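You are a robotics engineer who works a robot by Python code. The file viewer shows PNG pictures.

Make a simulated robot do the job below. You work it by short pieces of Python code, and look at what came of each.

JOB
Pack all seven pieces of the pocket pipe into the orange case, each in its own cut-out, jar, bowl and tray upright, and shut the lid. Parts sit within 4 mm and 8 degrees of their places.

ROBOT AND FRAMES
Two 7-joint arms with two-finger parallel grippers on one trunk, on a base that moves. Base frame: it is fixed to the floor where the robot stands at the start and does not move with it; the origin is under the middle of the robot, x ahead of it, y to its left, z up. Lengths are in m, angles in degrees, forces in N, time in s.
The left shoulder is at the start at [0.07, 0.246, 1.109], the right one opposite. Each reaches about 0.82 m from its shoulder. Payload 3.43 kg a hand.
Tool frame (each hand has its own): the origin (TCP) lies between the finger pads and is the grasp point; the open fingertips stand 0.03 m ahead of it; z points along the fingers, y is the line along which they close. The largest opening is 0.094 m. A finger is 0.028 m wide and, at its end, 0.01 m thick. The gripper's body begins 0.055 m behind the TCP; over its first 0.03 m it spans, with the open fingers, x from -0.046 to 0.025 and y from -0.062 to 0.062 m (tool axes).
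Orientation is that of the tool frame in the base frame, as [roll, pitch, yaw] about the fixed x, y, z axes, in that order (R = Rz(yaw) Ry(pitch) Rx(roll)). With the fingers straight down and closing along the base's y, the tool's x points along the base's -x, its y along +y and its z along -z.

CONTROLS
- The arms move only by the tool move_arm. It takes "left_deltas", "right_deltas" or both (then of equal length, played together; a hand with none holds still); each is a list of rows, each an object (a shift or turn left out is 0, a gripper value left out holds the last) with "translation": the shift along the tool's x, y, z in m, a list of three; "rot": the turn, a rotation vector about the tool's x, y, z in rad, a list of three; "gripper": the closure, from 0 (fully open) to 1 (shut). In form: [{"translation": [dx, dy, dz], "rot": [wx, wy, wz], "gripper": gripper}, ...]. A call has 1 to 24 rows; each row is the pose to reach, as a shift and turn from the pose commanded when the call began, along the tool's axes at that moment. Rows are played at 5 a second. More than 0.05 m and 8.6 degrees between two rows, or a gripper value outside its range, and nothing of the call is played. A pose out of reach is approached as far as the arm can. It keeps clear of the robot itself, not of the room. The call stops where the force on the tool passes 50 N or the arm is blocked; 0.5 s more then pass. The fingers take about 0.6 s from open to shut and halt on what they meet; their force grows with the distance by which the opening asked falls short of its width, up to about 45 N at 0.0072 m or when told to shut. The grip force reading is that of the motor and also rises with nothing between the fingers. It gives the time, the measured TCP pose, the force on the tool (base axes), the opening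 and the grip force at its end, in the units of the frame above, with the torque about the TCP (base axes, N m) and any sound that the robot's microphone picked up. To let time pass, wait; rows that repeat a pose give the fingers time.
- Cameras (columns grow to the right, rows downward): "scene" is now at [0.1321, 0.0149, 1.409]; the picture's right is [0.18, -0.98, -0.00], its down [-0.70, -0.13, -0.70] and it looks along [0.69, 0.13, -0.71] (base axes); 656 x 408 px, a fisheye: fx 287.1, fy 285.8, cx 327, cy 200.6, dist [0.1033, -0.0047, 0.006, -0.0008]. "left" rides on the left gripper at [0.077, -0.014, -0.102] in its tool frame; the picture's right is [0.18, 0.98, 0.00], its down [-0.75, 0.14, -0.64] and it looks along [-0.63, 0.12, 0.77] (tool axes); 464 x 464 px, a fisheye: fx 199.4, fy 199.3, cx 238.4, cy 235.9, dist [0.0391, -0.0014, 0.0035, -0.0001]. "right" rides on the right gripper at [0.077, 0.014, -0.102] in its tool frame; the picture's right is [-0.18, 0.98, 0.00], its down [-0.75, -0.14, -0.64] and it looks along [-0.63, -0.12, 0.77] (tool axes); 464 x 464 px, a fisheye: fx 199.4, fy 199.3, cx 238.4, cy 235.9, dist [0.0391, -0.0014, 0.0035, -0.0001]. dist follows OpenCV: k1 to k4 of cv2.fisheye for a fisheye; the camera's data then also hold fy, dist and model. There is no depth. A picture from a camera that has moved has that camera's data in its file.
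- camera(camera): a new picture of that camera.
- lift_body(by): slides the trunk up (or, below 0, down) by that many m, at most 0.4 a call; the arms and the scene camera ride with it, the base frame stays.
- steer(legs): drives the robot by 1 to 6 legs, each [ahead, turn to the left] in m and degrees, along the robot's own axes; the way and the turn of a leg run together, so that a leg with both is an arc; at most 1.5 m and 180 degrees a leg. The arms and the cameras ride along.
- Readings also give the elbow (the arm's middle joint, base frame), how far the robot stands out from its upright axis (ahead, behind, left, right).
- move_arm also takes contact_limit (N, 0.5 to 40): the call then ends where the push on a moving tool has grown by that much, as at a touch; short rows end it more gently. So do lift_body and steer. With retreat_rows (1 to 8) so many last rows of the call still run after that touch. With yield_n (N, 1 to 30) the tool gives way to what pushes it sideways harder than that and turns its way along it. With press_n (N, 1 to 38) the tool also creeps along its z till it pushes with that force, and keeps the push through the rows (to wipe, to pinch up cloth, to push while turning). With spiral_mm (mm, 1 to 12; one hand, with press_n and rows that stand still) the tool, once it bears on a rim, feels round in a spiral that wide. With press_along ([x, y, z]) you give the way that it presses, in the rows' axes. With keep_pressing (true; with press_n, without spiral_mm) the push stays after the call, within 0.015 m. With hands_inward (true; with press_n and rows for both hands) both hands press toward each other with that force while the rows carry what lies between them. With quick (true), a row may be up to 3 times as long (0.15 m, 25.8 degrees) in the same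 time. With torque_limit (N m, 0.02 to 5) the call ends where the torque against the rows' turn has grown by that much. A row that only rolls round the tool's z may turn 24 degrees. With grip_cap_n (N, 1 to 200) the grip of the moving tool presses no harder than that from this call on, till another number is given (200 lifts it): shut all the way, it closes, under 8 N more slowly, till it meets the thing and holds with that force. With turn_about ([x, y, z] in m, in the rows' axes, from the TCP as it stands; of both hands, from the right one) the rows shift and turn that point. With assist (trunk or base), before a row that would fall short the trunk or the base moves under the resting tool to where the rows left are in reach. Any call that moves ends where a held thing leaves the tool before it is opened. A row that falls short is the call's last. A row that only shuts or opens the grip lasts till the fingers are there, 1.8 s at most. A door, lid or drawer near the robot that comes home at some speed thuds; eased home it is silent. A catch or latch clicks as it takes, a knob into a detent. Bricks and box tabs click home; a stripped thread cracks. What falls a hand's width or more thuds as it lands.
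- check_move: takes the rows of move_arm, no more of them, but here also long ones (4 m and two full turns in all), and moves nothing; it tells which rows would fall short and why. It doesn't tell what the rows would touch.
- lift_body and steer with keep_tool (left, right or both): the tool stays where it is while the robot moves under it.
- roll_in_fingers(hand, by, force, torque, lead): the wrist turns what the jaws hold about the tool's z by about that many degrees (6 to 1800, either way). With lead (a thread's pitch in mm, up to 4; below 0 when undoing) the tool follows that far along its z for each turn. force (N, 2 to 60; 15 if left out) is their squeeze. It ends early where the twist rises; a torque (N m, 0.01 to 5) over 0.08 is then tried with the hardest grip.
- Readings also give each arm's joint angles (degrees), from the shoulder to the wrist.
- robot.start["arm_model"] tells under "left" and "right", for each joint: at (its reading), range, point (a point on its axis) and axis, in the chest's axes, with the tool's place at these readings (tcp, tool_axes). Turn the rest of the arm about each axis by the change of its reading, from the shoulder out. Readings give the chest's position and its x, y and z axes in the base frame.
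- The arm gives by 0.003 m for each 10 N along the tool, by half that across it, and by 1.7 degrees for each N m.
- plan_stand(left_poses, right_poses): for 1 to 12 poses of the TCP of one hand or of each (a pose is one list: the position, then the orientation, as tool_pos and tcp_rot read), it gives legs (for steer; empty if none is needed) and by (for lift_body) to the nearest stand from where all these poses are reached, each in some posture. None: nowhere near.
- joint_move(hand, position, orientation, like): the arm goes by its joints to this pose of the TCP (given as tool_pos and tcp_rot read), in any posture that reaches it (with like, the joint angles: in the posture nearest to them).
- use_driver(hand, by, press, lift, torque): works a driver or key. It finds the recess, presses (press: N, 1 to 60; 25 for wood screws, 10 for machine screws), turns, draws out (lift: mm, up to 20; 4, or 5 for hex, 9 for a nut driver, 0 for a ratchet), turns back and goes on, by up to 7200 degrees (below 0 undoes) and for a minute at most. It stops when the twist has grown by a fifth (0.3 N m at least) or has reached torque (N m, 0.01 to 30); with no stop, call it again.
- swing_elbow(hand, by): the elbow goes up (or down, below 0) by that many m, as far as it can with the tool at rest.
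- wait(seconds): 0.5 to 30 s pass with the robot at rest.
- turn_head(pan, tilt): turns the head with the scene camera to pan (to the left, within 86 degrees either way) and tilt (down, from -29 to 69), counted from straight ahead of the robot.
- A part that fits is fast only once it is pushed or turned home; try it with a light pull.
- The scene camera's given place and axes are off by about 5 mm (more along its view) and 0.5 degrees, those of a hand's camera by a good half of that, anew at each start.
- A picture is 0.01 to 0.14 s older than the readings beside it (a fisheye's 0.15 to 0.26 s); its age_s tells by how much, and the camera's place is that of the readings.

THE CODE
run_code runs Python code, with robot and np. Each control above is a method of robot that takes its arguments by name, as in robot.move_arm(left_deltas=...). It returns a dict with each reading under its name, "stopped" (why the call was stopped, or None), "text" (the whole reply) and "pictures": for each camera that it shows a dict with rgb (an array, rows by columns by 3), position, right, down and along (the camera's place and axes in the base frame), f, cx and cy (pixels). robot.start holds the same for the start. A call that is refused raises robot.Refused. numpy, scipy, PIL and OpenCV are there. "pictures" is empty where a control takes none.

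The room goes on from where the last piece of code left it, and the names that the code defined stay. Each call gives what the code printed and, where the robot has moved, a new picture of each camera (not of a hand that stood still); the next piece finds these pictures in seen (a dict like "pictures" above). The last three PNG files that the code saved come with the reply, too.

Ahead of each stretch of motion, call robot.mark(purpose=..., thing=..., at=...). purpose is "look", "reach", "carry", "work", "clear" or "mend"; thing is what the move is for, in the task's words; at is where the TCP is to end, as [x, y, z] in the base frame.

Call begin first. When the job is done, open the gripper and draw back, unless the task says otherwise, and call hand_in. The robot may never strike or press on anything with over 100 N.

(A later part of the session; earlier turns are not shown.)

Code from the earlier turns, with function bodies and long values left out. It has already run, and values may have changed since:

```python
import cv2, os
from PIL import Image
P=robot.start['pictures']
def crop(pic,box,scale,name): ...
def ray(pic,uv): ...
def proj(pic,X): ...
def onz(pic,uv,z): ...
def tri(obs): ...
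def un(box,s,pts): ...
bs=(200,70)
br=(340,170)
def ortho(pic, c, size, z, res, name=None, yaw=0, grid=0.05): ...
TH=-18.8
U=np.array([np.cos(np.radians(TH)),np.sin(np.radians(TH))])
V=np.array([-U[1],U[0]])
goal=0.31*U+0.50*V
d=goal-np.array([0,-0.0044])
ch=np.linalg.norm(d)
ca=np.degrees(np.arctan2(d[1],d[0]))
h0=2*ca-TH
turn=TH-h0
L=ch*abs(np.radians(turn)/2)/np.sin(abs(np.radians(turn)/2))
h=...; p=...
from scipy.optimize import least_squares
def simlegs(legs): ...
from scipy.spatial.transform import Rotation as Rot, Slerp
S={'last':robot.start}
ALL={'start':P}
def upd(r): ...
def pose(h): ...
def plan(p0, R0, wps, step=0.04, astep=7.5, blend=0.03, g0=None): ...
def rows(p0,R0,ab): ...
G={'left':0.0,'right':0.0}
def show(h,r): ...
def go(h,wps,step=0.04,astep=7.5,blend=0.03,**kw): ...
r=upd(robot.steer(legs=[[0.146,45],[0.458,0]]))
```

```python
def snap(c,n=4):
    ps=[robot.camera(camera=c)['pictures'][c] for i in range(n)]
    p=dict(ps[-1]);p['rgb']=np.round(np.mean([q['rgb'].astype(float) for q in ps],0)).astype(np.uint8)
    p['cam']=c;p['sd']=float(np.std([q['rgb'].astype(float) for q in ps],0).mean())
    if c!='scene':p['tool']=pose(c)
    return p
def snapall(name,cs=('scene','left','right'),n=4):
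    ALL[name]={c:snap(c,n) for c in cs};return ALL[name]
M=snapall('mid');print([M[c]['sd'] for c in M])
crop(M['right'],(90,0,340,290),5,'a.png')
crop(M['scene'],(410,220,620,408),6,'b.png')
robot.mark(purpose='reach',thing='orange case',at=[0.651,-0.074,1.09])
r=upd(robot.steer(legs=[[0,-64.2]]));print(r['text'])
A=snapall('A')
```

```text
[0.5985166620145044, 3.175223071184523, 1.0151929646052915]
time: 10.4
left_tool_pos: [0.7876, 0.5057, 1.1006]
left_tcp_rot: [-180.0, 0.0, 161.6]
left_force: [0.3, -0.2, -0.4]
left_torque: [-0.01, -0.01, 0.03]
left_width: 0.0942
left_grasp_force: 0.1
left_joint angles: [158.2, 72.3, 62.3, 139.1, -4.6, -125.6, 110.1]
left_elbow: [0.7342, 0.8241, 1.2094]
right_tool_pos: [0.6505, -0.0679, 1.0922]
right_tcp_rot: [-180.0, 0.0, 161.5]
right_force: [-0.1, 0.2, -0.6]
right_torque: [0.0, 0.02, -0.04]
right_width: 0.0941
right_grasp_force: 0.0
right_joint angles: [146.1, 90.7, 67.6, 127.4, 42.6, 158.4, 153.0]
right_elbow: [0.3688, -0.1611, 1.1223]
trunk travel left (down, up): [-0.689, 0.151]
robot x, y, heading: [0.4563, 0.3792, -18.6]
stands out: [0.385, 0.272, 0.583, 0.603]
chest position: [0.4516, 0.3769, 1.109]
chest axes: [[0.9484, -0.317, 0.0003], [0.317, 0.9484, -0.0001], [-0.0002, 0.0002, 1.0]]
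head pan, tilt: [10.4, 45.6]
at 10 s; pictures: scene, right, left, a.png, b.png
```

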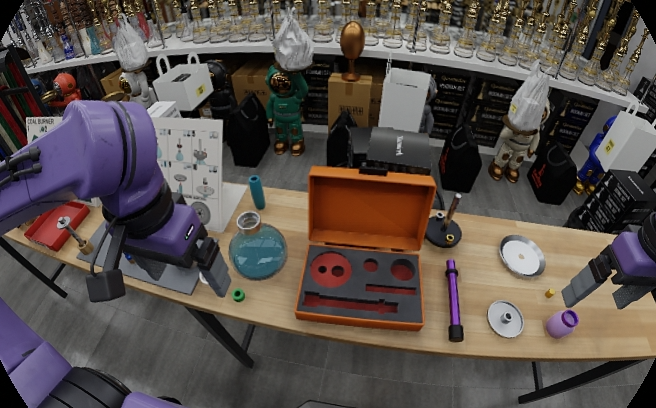

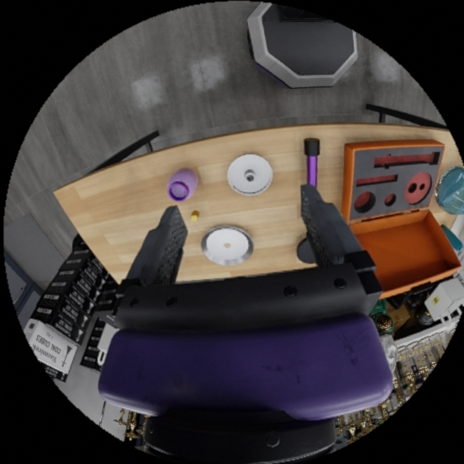

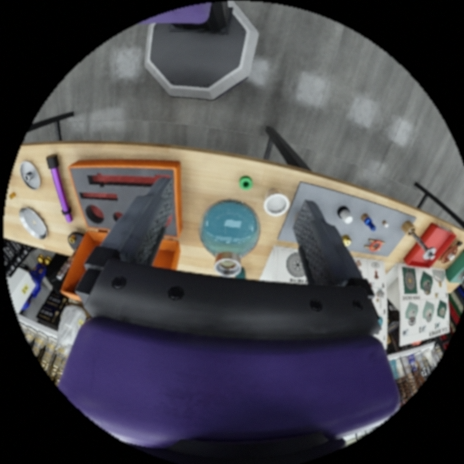

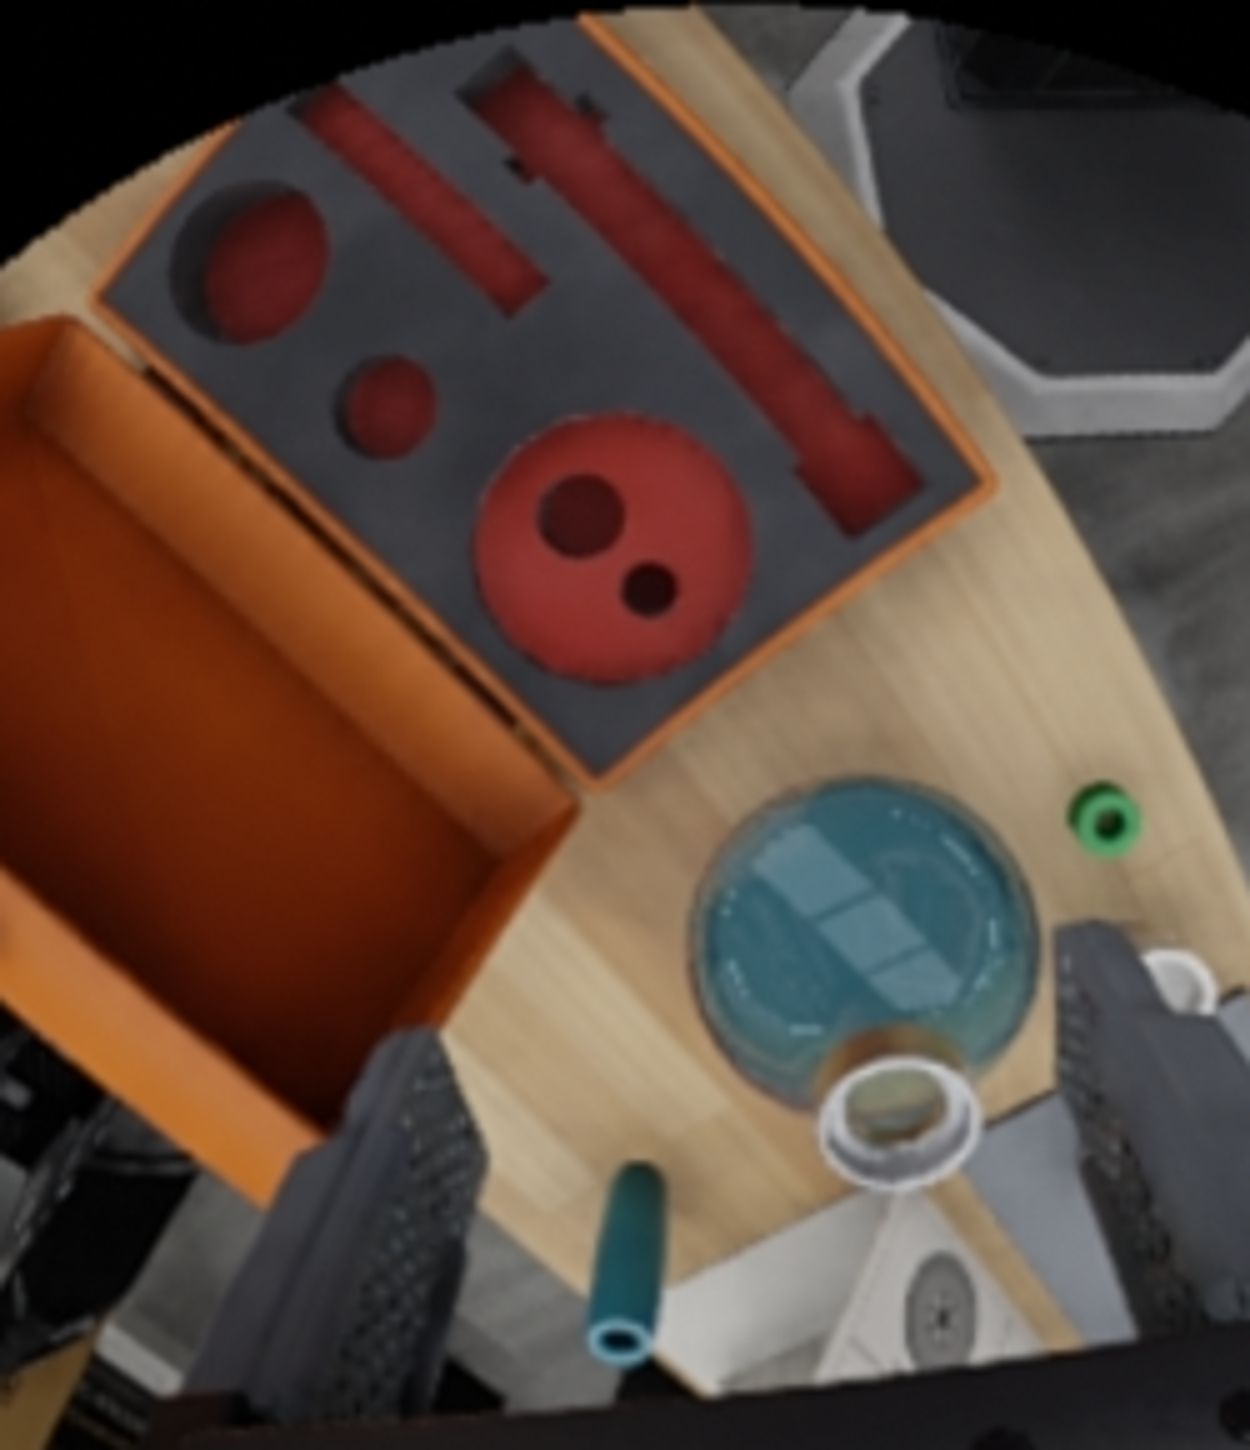

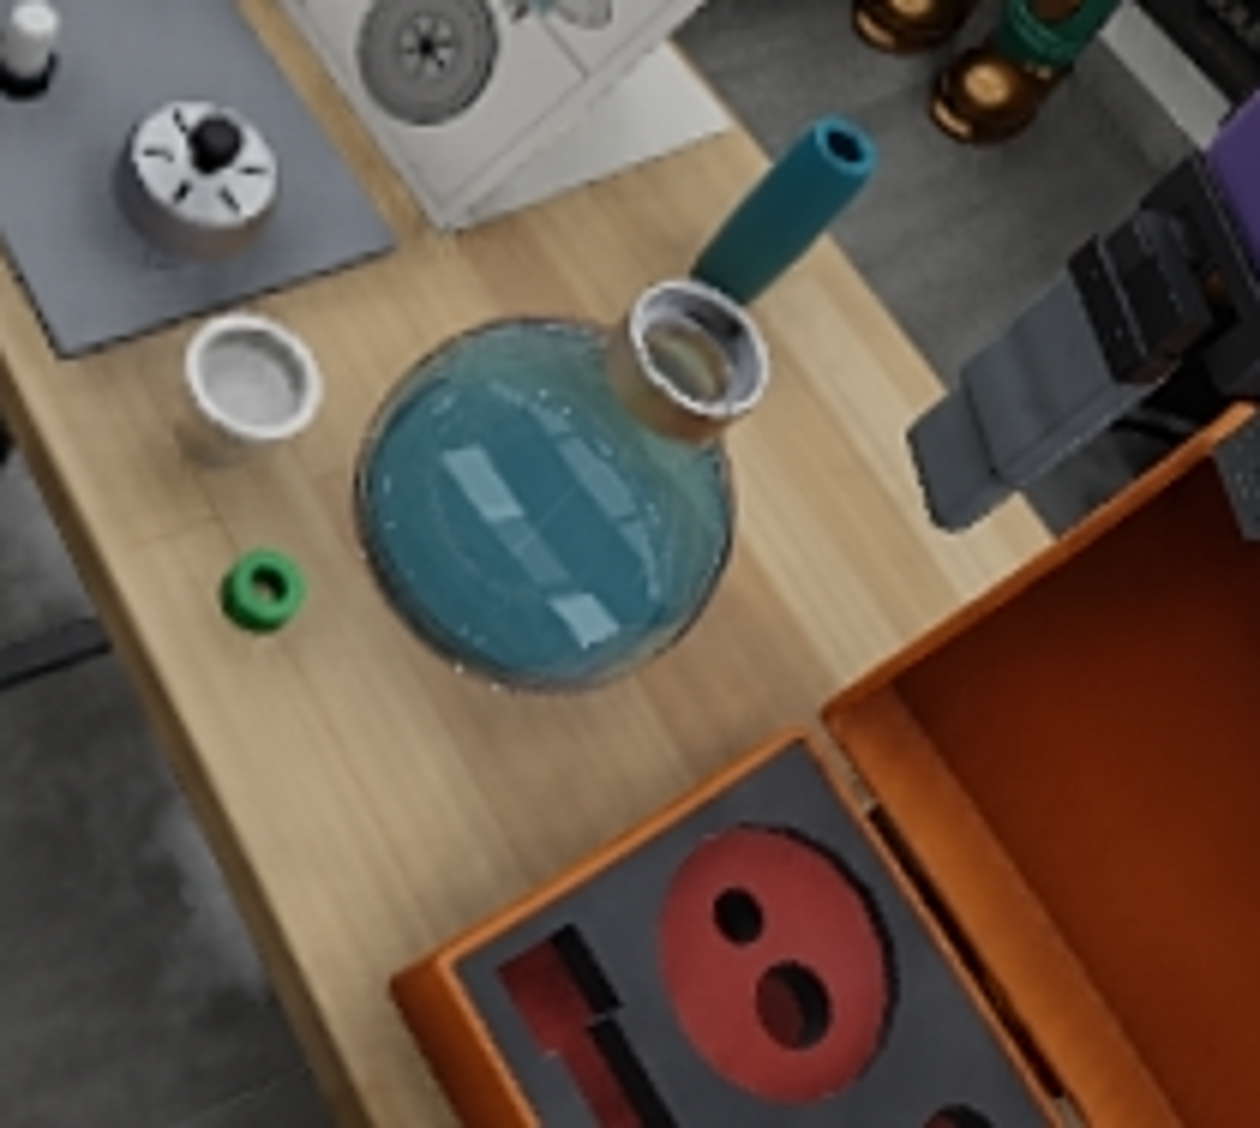

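```python
RT=Rot.from_euler('z',TH,degrees=True)   # table frame -> base
def toT(pic):
    q=dict(pic)
    for k in ('position','right','down','along'):q[k]=RT.inv().apply(np.array(pic[k],float))
    return q
TA={n:{c:toT({**p,'cam':c}) for c,p in d.items()} for n,d in ALL.items()}
def tile(ims,nc,name):
    h=max(i.shape[0] for i in ims);w=max(i.shape[1] for i in ims);nr=(len(ims)+nc-1)//nc
    o=np.zeros((h*nr,w*nc,3),np.uint8)
    for k,i in enumerate(ims):o[k//nc*h:k//nc*h+i.shape[0],k%nc*w:k%nc*w+i.shape[1]]=i
    Image.fromarray(o).save(name)
ims=[ortho(TA[n][c],(0.77,0.505),(0.32,0.24),0.836,0.0004,grid=0.05) for n,c in [('A','scene'),('A','right'),('mid','right'),('A','left')]]
tile(ims,2,'a.png')
def virt(pic,X,size,n=400,up=None):
    p=np.array(pic['position']);d=np.array(X,float)-p;D=np.linalg.norm(d);d/=D
    up=np.array([0,0,1.]) if up is None else np.array(up,float)
    rr=np.cross(d,up);rr/=np.linalg.norm(rr);dd=np.cross(d,rr)
    a,b=np.meshgrid((np.arange(n)-n/2)*size/n,(np.arange(n)-n/2)*size/n)
    Y=np.array(X)+a[...,None]*rr+b[...,None]*dd
    uv=proj(pic,Y.reshape(-1,3)).reshape(n,n,2).astype(np.float32)
    im=cv2.remap(pic['rgb'],uv[...,0],uv[...,1],cv2.INTER_CUBIC)
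    def f(Z):
        Z=np.array(Z,float).reshape(-1,3)-p;s=D/(Z@d)
        return np.stack([(Z@rr)*s*n/size+n/2,(Z@dd)*s*n/size+n/2],1)
    def back(q):
        q=np.array(q,float).reshape(-1,2)
        return proj(pic,np.array(X)+((q[:,0]-n/2)*size/n)[:,None]*rr+((q[:,1]-n/2)*size/n)[:,None]*dd)
    return np.ascontiguousarray(im),f,back
As,Ar,Al=TA['A']['scene'],TA['A']['right'],TA['A']['left'];Ms,Mr,Ml=TA['mid']['scene'],TA['mid']['right'],TA['mid']['left'];Ss,Sr=TA['start']['scene'],TA['start']['right']
gold=tri([(As,(549.5,293)),(Ar,(195,215.5))]);print(gold)
green=tri([(As,(238.5,294.5)),(Al,(245.5,183)),(Ms,(453.5,318)),(Mr,(310.5,163.5))]);print(green)
ims=[virt(p,gold[0],0.06)[0] for p in (Ss,As,Ar,Al)]+[virt(p,green[0],0.06)[0] for p in (Ss,As,Ms,Al)]+[virt(p,(0.706,0.02,0.83),0.1)[0] for p in (Ss,As,Ar,Sr)]
tile(ims,4,'b.png')
ims=[virt(p,(0.724,0.159,0.81),0.12)[0] for p in (Ss,As,Ar,Sr)]+[virt(p,(0.70,0.84,0.825),0.1)[0] for p in (Ss,Ms,Ml,Al)]+[virt(p,(0.966,0.825,0.85),0.15)[0] for p in (Ss,As,Ms,Mr)]
tile(ims,4,'c.png')
```

```text
(array([0.7931, 0.0138, 0.8133]), [0.0005, 0.0005])
(array([0.6807, 0.7689, 0.8101]), [0.0028, 0.003, 0.0026, 0.0034])
at 10 s; pictures: a.png, b.png, c.png
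```

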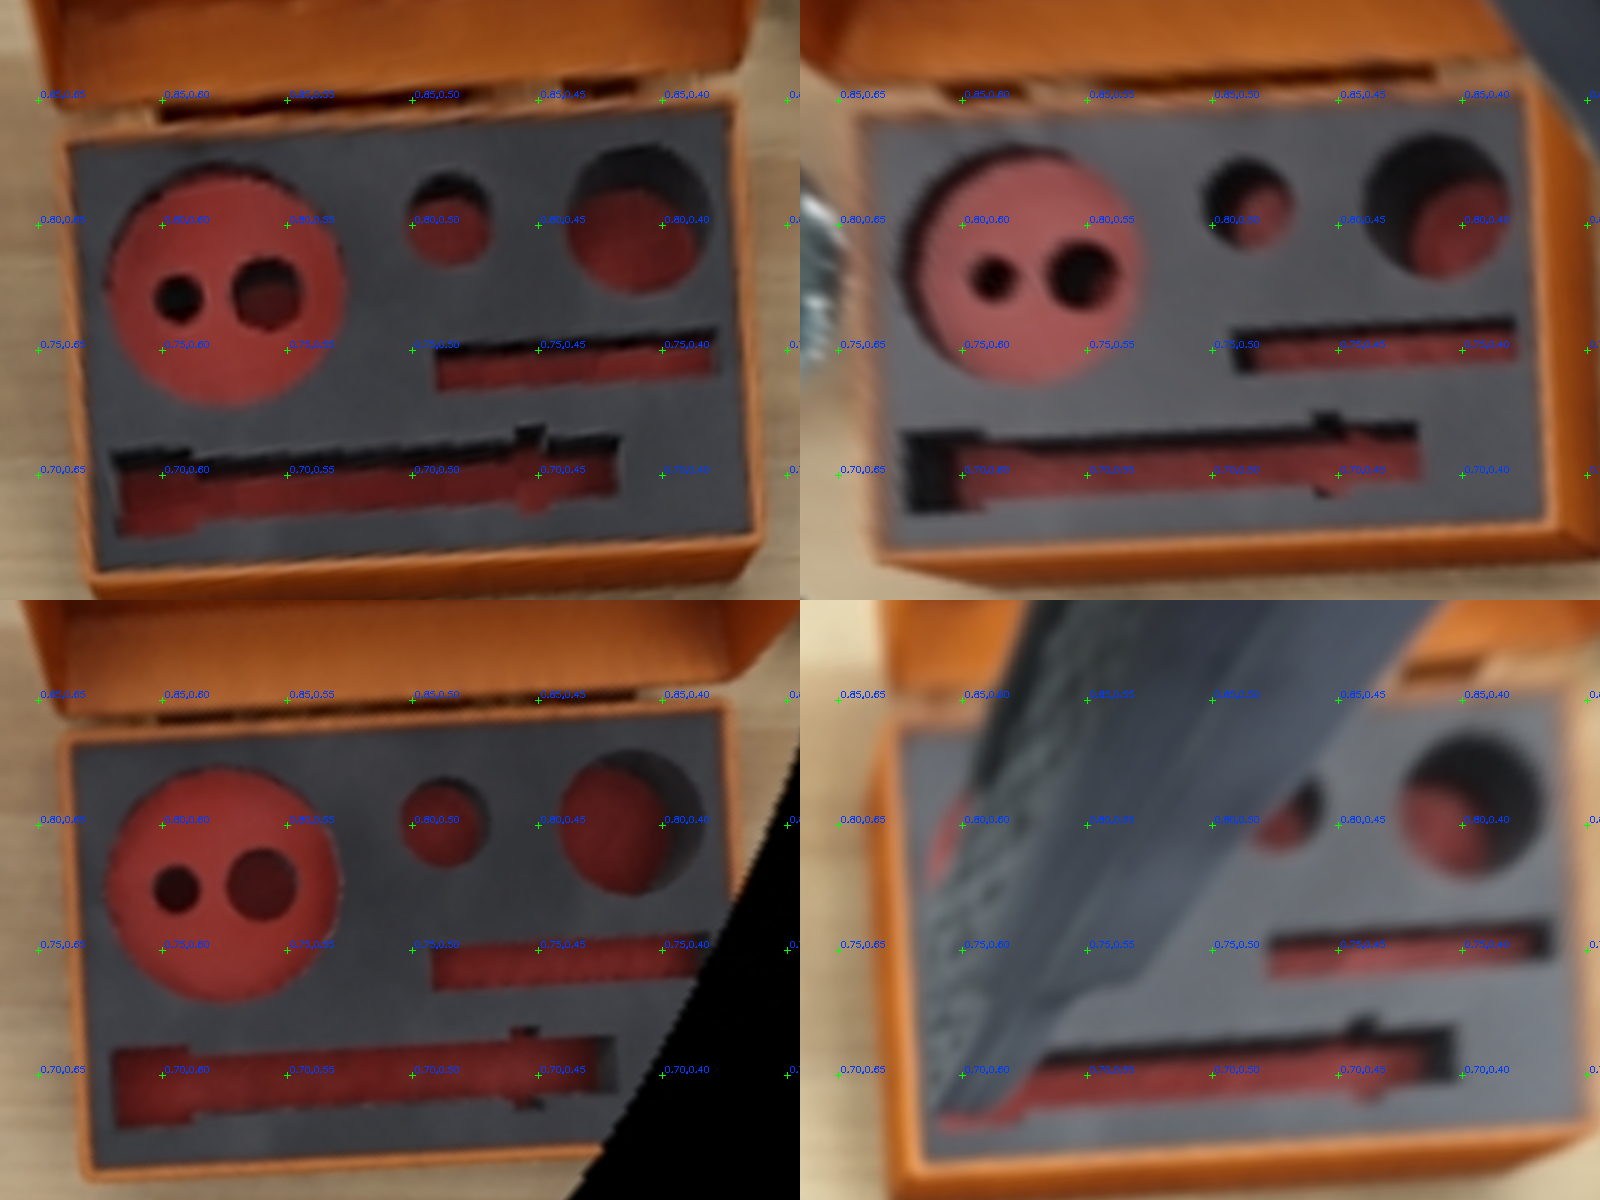

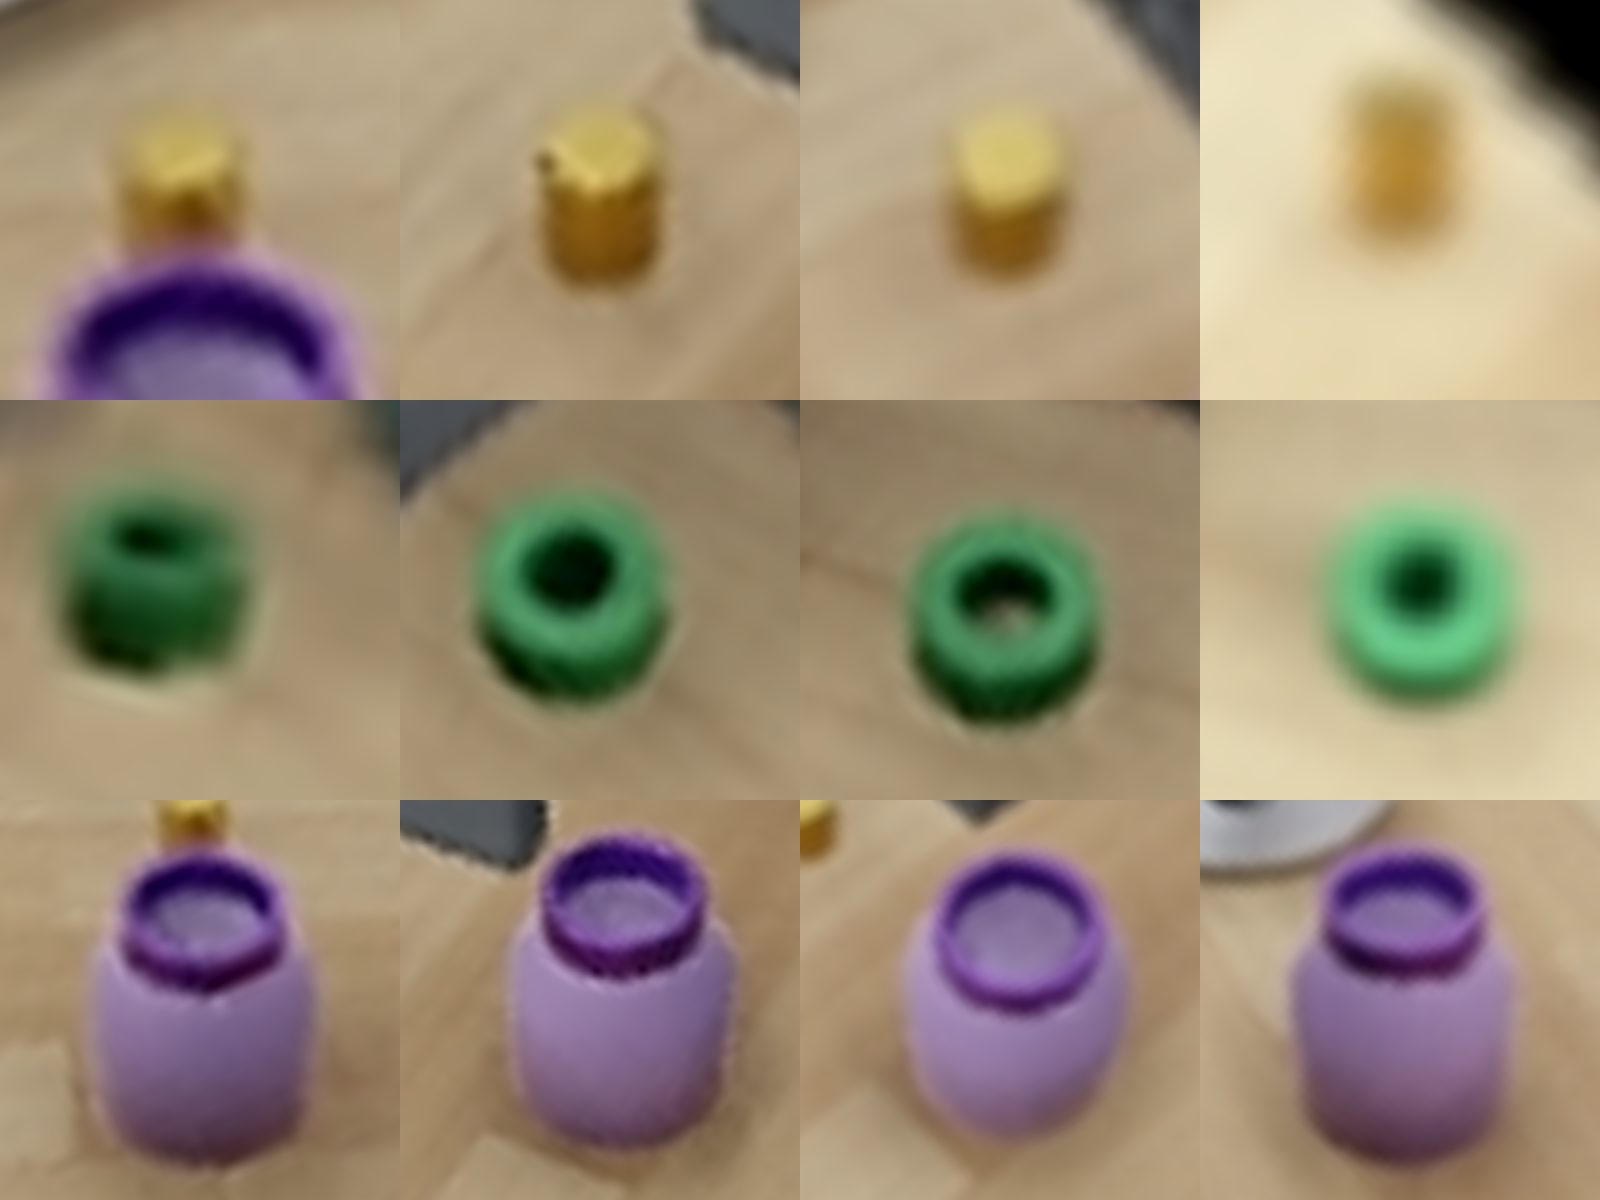

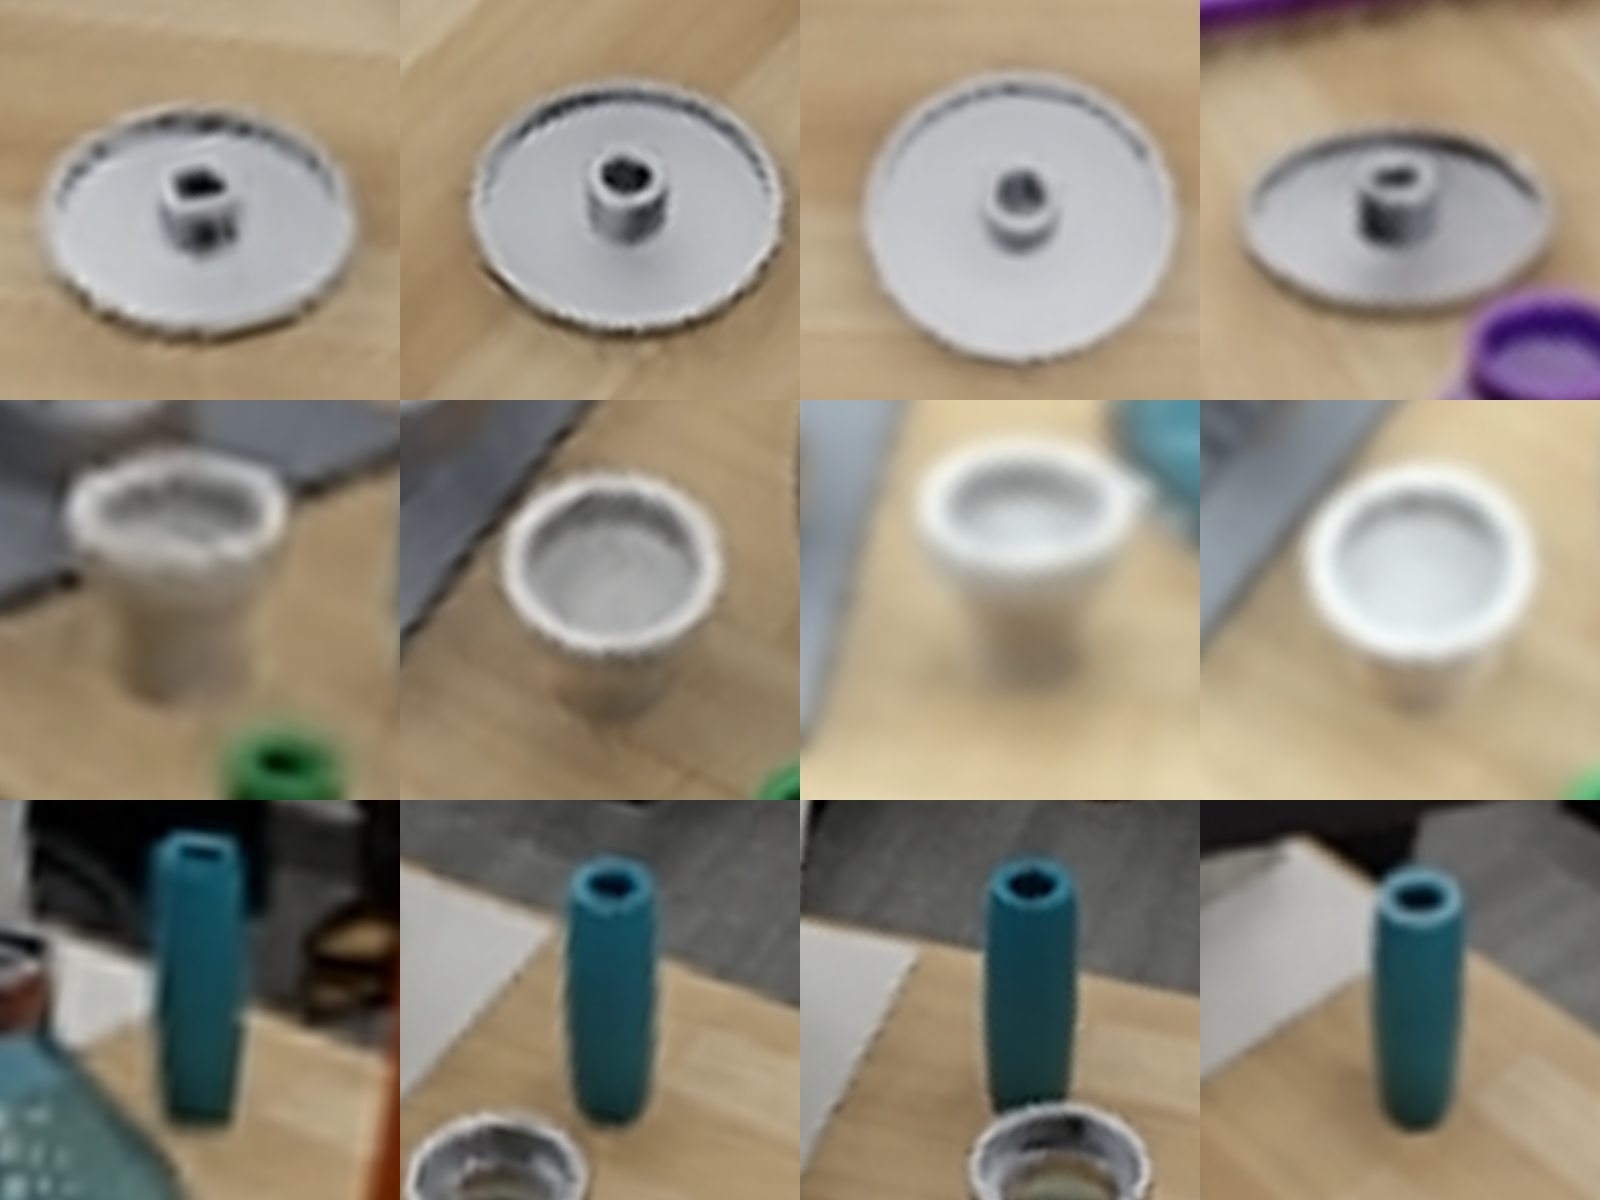

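```python
ims=[virt(p,(0.95,0.33,0.86),0.25,530)[0] for p in (Ss,As,Sr,Ar,Al,Mr)]
tile(ims,3,'a.png')
crop(M['scene'],(290,50,480,290),6,'b.png')
ims=[np.array(Image.fromarray(p['rgb']).crop(b).resize((1200,600),Image.BICUBIC)) for p,b in [(M['scene'],(260,0,360,50)),(P['scene'],(10,45,110,95))]]
tile(ims,1,'c.png')
```

```text
at 10 s; pictures: a.png, b.png, c.png
```

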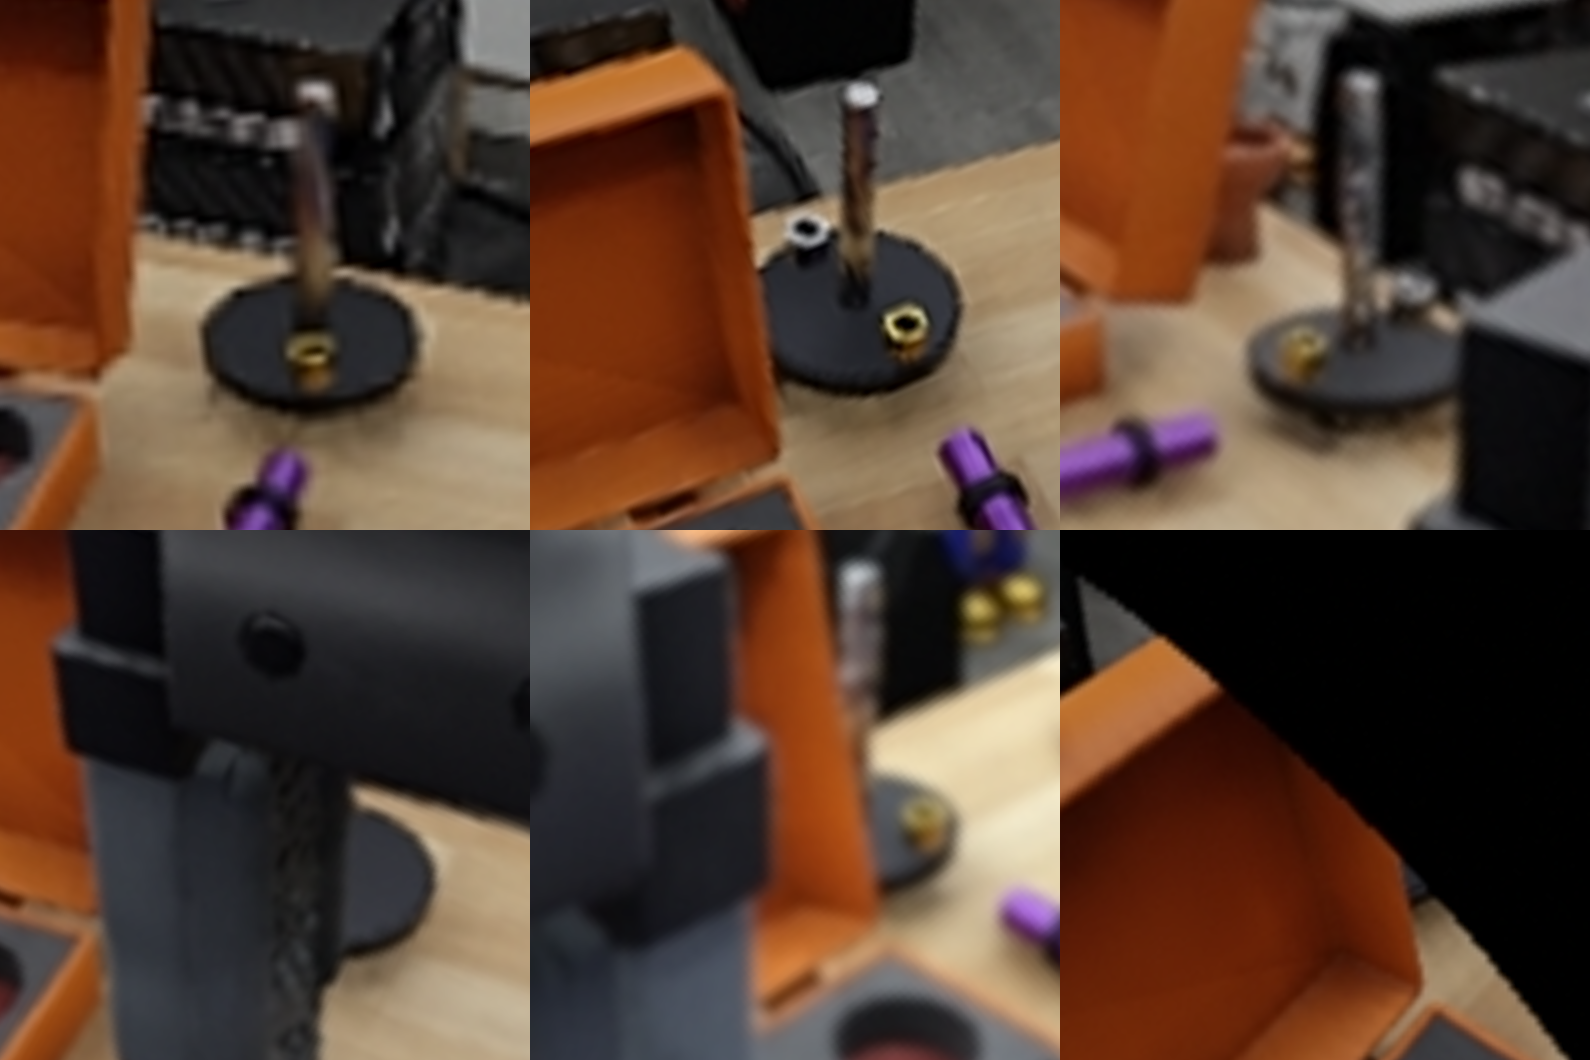

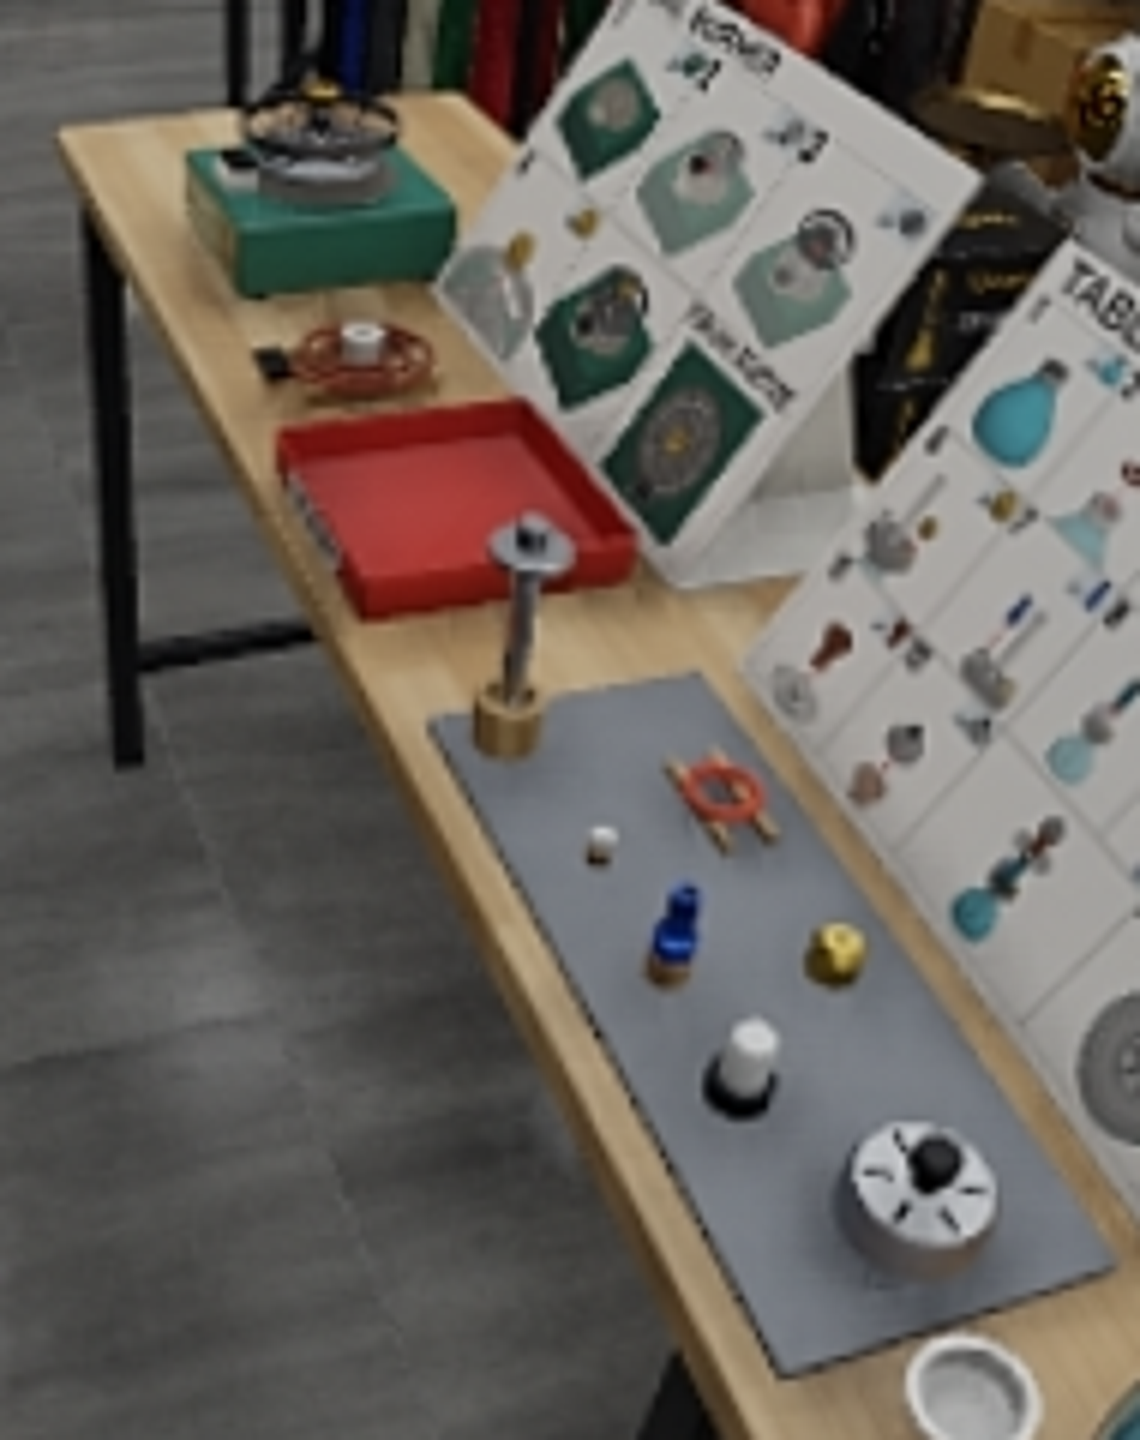

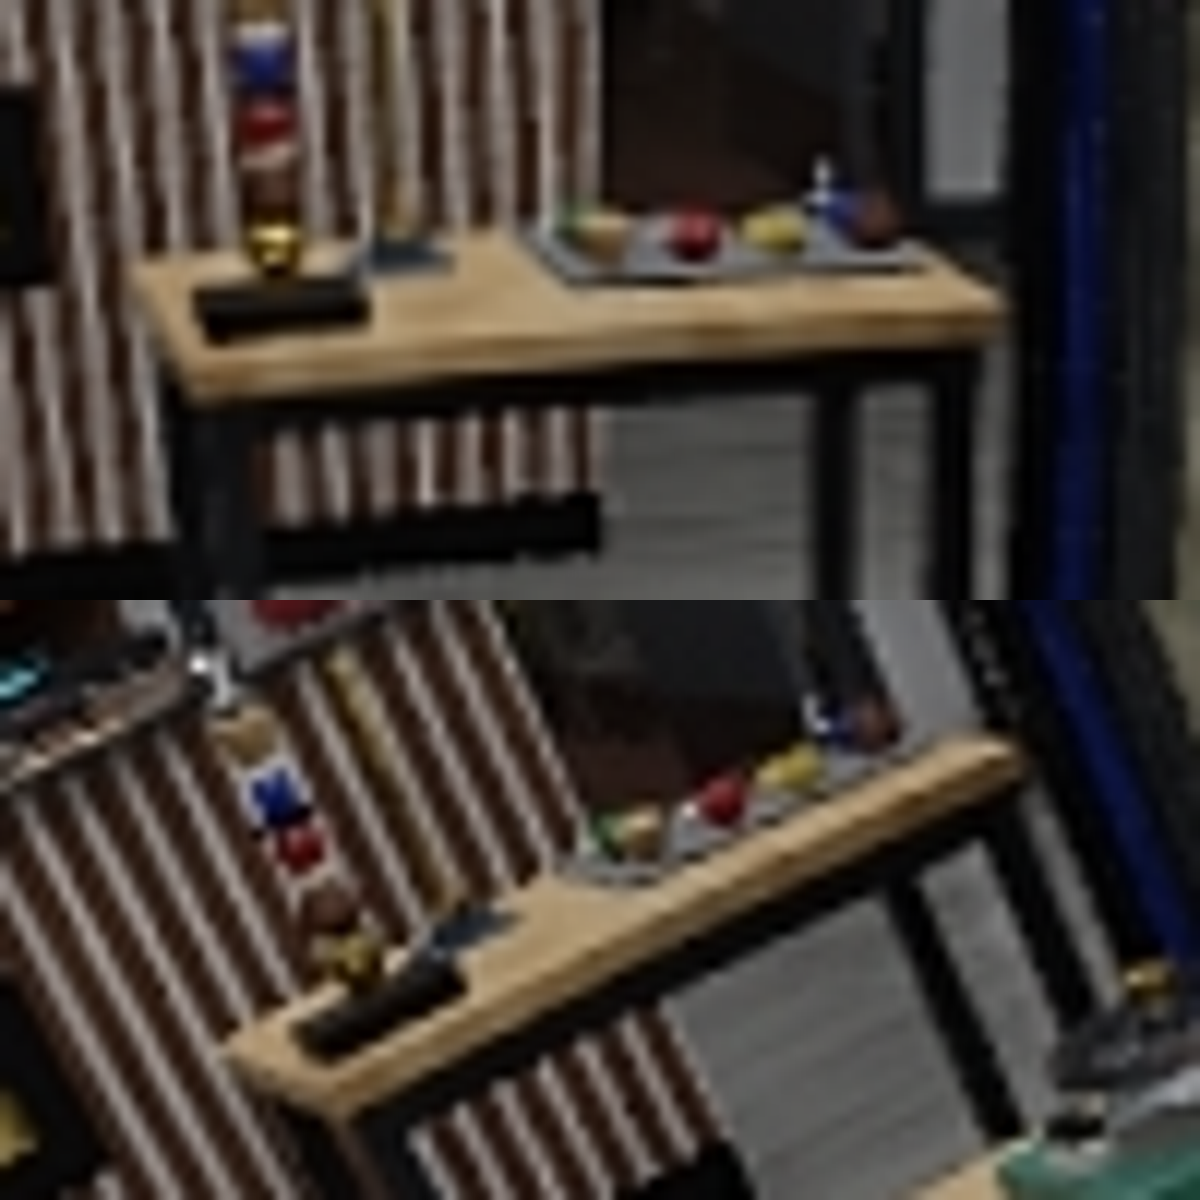

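```python
ims=[ortho(p,(0.9,0.55),(0.6,0.36),0.805,0.00075,grid=0.1) for p in (Ss,Sr,As,Ar,Ms,Mr)]
tile(ims,2,'a.png')
ims=[virt(p,(0.86,0.50,0.835),0.3,700)[0][200:500] for p in (Ss,As,Sr,Ar,Al,Mr)]
tile(ims,2,'b.png')
ims=[ortho(p,(0.84,0.85),(2.7,0.5),0.805,0.0016,grid=0) for p in (Ss,As,Ar,Al,Ms)]
tile(ims,1,'c.png')
```

```text
at 10 s; pictures: a.png, b.png, c.png
```

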